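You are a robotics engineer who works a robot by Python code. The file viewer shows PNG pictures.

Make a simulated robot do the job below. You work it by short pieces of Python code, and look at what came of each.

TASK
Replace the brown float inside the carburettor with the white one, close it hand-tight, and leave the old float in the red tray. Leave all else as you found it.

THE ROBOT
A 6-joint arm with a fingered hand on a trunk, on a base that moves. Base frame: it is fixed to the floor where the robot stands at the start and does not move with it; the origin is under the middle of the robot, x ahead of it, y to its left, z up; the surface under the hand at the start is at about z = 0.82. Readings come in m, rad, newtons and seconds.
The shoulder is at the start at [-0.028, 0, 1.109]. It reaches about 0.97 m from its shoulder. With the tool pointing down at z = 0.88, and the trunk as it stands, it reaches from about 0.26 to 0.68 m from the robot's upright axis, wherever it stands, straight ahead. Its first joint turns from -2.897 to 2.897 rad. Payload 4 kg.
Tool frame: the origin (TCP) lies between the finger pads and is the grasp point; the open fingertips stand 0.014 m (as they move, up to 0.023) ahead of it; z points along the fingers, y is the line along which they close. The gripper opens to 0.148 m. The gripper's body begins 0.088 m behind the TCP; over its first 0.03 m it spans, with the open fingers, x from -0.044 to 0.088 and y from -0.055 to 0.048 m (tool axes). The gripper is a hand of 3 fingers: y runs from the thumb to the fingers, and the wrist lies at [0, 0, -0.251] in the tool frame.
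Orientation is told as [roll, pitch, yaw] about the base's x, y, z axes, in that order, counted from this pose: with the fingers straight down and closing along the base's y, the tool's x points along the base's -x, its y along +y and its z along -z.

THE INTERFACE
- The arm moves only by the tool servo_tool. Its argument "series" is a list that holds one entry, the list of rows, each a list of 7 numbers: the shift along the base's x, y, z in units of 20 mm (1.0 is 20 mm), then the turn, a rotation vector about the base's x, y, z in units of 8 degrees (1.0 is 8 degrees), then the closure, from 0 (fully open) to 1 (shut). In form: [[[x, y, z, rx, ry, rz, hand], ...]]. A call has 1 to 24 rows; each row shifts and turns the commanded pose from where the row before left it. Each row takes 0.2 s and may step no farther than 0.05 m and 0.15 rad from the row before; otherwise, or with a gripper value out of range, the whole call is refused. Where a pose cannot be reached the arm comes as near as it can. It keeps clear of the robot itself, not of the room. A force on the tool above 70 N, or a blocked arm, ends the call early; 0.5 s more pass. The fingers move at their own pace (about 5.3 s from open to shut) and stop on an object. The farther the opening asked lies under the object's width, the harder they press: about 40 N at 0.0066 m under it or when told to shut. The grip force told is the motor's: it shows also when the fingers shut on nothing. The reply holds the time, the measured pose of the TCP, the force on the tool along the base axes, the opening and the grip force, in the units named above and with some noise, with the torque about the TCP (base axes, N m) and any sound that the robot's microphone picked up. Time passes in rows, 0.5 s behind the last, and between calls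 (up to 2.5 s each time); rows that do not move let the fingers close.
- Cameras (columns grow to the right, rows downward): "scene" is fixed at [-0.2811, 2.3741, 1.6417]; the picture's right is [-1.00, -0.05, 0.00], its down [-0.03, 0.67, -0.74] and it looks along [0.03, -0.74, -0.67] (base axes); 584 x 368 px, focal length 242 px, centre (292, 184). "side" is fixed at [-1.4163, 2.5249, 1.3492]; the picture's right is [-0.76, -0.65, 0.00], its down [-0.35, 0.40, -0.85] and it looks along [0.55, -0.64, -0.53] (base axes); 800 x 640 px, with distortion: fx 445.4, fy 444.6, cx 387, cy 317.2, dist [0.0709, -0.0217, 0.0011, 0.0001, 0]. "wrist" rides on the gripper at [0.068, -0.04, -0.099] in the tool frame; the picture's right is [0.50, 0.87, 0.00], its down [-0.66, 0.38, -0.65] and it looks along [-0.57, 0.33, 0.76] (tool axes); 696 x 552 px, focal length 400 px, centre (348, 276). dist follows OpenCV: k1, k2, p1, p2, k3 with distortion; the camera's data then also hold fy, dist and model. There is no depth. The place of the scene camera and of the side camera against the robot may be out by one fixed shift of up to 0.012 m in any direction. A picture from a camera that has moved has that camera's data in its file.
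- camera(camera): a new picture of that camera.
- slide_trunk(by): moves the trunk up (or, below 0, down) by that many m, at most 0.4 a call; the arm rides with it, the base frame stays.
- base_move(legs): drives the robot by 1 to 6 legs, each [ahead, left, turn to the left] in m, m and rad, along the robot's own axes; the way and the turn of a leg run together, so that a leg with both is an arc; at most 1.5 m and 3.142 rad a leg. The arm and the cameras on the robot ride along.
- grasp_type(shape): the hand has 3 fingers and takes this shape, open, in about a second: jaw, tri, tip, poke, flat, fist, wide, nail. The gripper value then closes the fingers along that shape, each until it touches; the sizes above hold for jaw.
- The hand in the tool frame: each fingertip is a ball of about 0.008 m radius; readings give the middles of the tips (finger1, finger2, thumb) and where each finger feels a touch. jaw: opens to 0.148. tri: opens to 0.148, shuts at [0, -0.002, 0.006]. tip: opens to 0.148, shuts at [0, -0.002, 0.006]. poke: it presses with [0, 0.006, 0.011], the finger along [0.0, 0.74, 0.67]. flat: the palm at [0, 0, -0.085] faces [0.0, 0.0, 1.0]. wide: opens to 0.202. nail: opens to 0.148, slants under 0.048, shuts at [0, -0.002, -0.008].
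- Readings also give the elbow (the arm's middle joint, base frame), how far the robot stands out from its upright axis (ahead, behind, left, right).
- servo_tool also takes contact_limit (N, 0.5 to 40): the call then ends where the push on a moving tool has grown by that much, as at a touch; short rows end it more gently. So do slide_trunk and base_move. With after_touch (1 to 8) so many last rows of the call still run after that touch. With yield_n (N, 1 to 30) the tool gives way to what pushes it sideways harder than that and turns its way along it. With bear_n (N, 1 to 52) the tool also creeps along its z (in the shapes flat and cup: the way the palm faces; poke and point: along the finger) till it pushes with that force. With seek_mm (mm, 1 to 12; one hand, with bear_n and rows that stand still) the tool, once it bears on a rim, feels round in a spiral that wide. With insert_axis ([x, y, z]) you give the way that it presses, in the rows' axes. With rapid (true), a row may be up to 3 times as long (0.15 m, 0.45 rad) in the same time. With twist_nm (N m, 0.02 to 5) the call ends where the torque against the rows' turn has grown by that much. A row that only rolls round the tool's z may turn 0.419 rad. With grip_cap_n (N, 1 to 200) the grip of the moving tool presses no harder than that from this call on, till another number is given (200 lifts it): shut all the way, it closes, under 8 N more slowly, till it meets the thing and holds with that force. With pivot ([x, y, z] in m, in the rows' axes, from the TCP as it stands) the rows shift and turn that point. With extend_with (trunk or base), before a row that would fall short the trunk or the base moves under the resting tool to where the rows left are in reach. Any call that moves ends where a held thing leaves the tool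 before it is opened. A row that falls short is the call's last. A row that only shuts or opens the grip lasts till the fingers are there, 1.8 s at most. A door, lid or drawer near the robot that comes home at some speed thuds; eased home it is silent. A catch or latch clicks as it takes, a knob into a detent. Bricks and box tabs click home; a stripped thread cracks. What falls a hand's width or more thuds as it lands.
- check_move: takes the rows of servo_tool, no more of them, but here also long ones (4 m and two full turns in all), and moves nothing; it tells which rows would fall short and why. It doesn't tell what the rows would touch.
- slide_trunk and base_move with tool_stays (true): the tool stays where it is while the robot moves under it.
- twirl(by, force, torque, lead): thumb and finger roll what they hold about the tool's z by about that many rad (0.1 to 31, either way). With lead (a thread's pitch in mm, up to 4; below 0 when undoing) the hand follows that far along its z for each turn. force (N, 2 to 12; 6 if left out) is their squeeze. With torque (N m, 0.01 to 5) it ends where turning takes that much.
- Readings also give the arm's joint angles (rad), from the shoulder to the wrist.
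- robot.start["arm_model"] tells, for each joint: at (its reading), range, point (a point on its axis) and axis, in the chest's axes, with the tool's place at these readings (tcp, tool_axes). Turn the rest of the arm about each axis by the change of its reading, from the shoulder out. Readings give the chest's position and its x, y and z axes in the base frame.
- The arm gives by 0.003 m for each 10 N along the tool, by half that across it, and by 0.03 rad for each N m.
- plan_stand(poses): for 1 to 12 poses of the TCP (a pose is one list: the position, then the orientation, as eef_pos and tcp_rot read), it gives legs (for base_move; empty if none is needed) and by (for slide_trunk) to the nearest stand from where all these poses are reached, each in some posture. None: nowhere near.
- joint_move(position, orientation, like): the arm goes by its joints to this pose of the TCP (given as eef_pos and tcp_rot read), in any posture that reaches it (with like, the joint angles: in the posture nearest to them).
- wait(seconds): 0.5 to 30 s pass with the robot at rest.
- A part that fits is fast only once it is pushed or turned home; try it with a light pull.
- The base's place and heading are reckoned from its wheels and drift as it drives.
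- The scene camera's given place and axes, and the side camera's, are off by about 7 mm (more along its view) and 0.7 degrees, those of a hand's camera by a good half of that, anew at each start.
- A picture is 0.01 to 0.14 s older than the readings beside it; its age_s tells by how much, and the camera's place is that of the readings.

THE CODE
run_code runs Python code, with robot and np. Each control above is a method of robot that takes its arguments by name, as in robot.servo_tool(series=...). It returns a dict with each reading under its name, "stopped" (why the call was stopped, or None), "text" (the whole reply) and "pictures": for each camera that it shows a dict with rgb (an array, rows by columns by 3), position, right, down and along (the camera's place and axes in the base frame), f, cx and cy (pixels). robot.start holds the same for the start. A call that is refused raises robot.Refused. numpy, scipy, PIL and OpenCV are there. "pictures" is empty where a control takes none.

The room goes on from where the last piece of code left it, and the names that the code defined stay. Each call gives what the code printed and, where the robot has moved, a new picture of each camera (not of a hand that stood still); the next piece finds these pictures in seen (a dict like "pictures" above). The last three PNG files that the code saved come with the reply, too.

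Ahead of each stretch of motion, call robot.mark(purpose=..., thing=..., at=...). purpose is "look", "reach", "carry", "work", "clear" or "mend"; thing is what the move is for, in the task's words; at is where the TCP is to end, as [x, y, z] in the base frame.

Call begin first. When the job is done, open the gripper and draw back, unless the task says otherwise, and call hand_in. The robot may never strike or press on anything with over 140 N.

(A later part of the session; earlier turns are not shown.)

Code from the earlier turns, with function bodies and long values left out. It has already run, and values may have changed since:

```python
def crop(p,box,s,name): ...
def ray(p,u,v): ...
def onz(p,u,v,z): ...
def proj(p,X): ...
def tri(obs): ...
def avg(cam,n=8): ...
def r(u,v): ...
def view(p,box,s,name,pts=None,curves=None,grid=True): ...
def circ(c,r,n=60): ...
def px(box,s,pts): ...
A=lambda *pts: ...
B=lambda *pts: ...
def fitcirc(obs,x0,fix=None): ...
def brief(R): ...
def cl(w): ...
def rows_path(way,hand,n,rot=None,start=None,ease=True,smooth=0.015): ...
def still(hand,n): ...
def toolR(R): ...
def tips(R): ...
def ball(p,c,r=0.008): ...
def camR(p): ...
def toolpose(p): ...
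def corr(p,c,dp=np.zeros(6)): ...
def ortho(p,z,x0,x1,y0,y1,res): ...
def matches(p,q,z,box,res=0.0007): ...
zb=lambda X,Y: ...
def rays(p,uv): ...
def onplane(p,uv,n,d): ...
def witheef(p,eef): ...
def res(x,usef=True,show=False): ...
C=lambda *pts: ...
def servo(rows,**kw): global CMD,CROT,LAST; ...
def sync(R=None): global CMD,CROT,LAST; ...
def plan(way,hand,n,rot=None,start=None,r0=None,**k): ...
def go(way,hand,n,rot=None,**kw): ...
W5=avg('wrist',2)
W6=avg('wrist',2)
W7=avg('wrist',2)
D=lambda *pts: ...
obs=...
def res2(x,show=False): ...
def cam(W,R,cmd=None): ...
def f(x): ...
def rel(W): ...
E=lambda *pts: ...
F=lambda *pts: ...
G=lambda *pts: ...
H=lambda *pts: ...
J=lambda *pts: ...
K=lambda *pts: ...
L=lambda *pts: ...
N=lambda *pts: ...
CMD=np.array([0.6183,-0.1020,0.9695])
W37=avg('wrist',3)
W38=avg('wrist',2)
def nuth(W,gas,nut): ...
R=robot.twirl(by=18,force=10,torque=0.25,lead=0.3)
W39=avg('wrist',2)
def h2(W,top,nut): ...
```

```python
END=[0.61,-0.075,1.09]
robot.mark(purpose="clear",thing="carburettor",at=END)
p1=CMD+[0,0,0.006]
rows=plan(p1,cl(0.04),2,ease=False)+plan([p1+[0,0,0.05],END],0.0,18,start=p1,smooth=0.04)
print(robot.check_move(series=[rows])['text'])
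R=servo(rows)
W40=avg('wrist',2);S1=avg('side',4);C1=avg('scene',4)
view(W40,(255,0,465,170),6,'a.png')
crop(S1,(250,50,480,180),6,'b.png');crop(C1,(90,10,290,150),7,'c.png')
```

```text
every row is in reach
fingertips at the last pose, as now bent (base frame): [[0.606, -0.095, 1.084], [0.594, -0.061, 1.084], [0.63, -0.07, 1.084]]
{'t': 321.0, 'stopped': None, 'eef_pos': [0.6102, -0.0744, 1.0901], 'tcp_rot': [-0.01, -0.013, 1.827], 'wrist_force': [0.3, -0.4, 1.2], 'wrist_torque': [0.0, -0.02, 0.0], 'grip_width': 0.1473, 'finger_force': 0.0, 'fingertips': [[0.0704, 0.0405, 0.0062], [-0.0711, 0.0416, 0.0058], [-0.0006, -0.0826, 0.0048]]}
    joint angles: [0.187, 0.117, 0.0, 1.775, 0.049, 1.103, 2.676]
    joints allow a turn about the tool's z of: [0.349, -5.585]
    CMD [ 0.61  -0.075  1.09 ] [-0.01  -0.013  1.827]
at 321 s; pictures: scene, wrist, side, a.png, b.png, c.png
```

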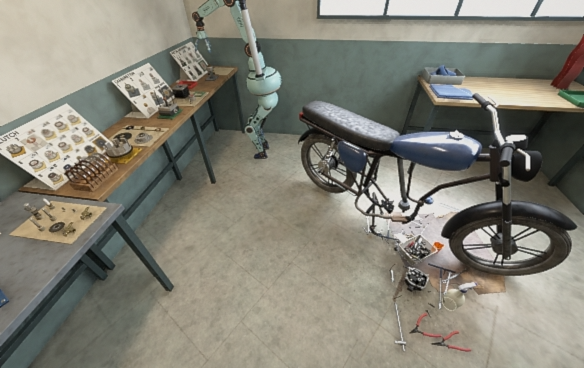

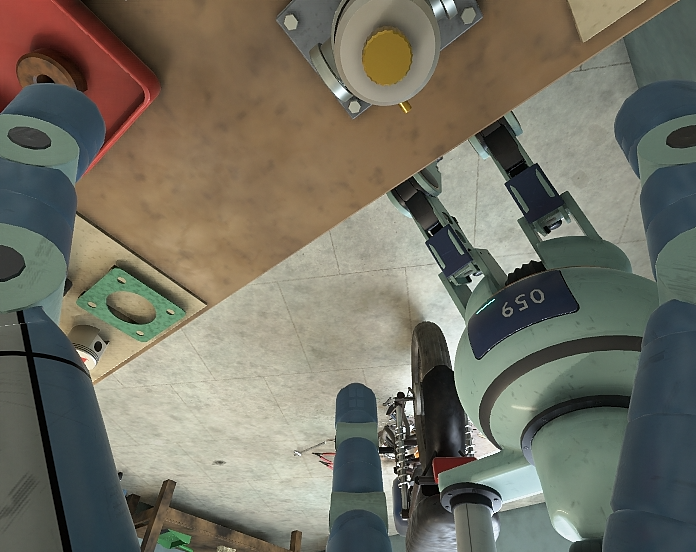

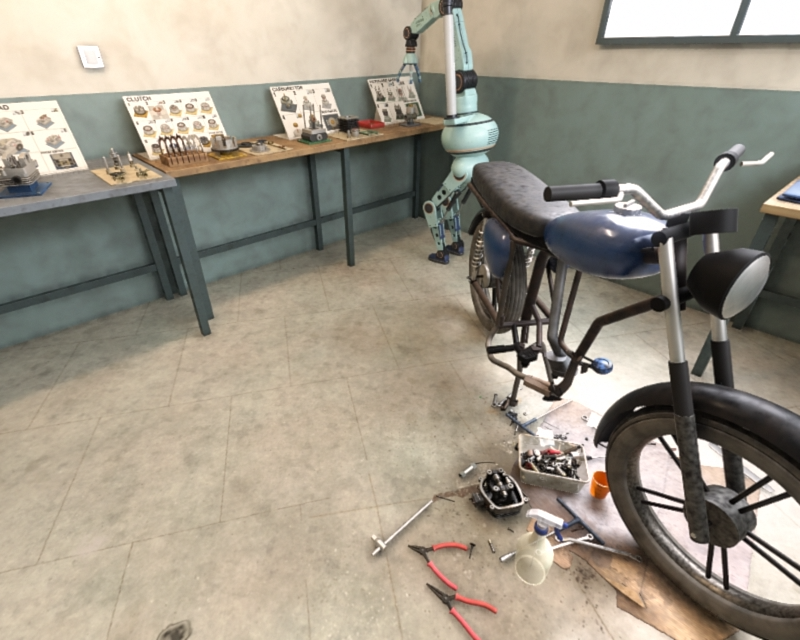

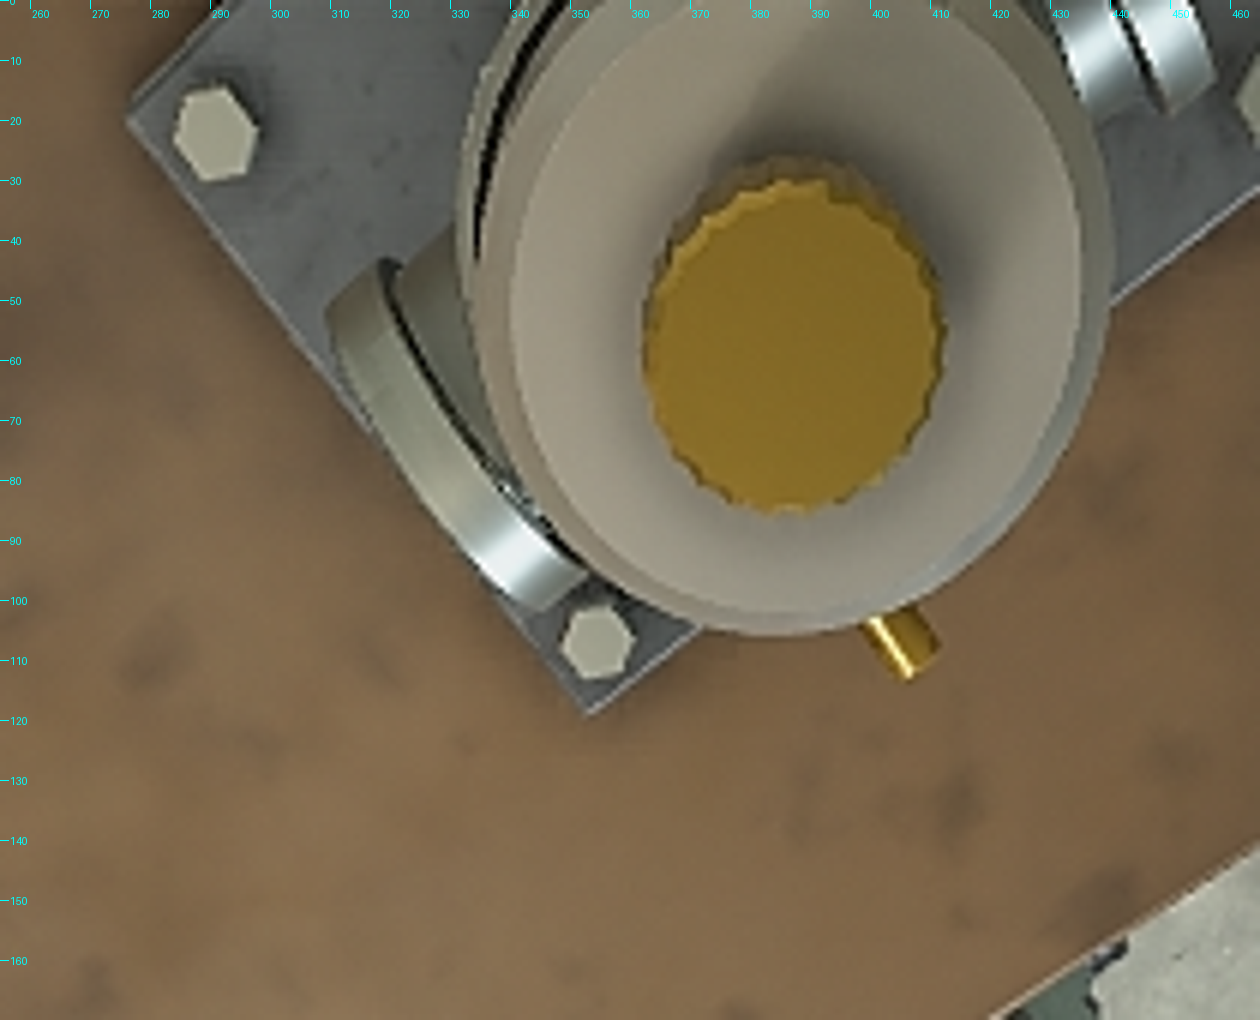

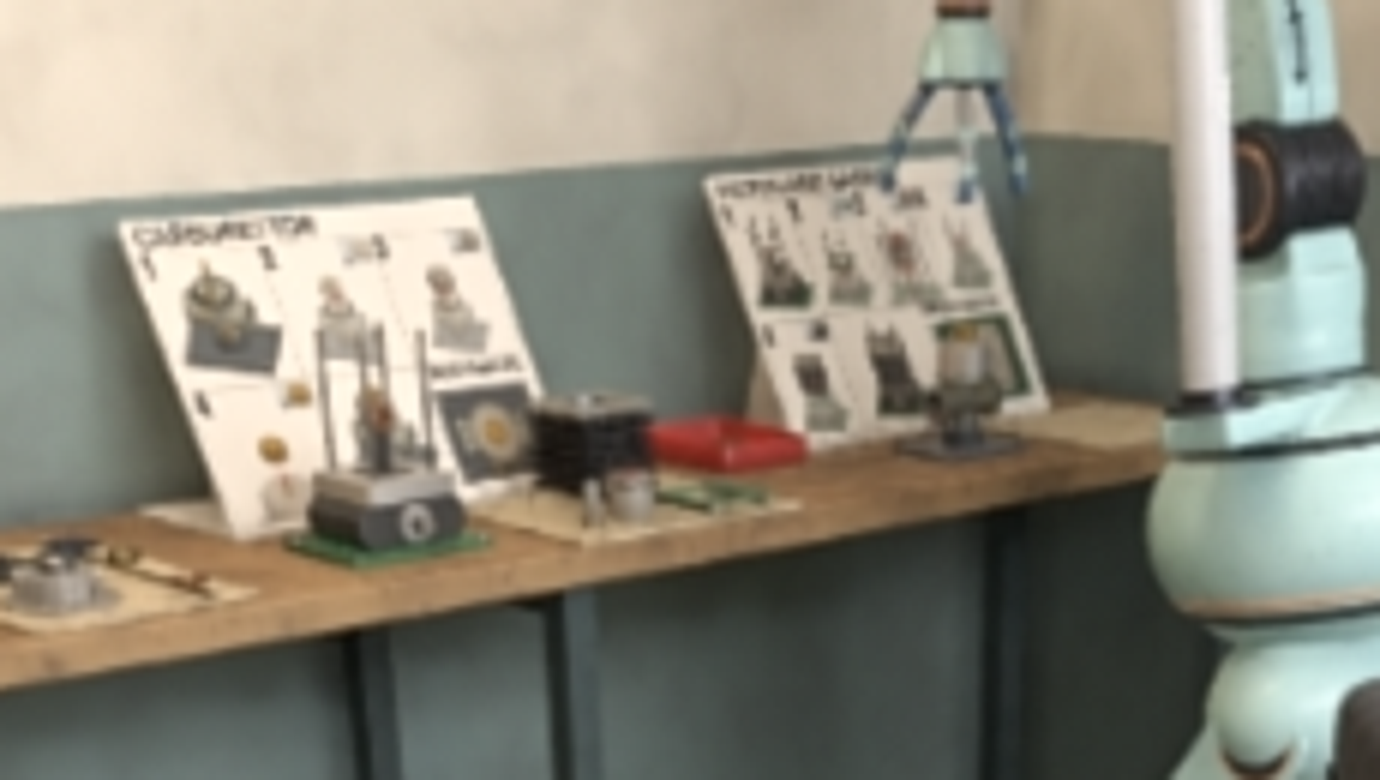

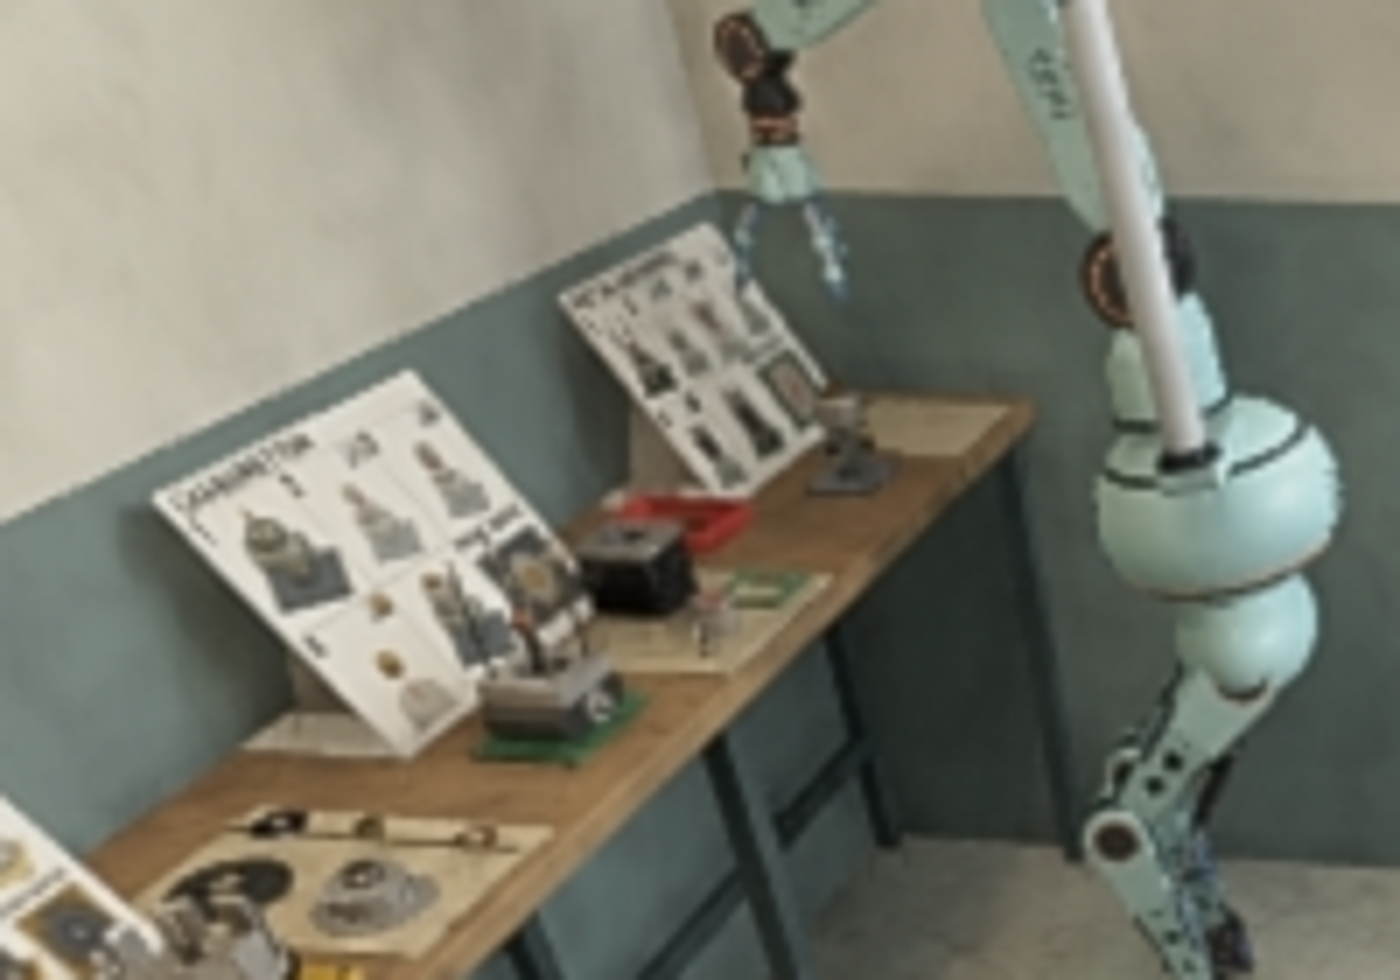

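Request:
hand_in()

```text
Handed in.
```

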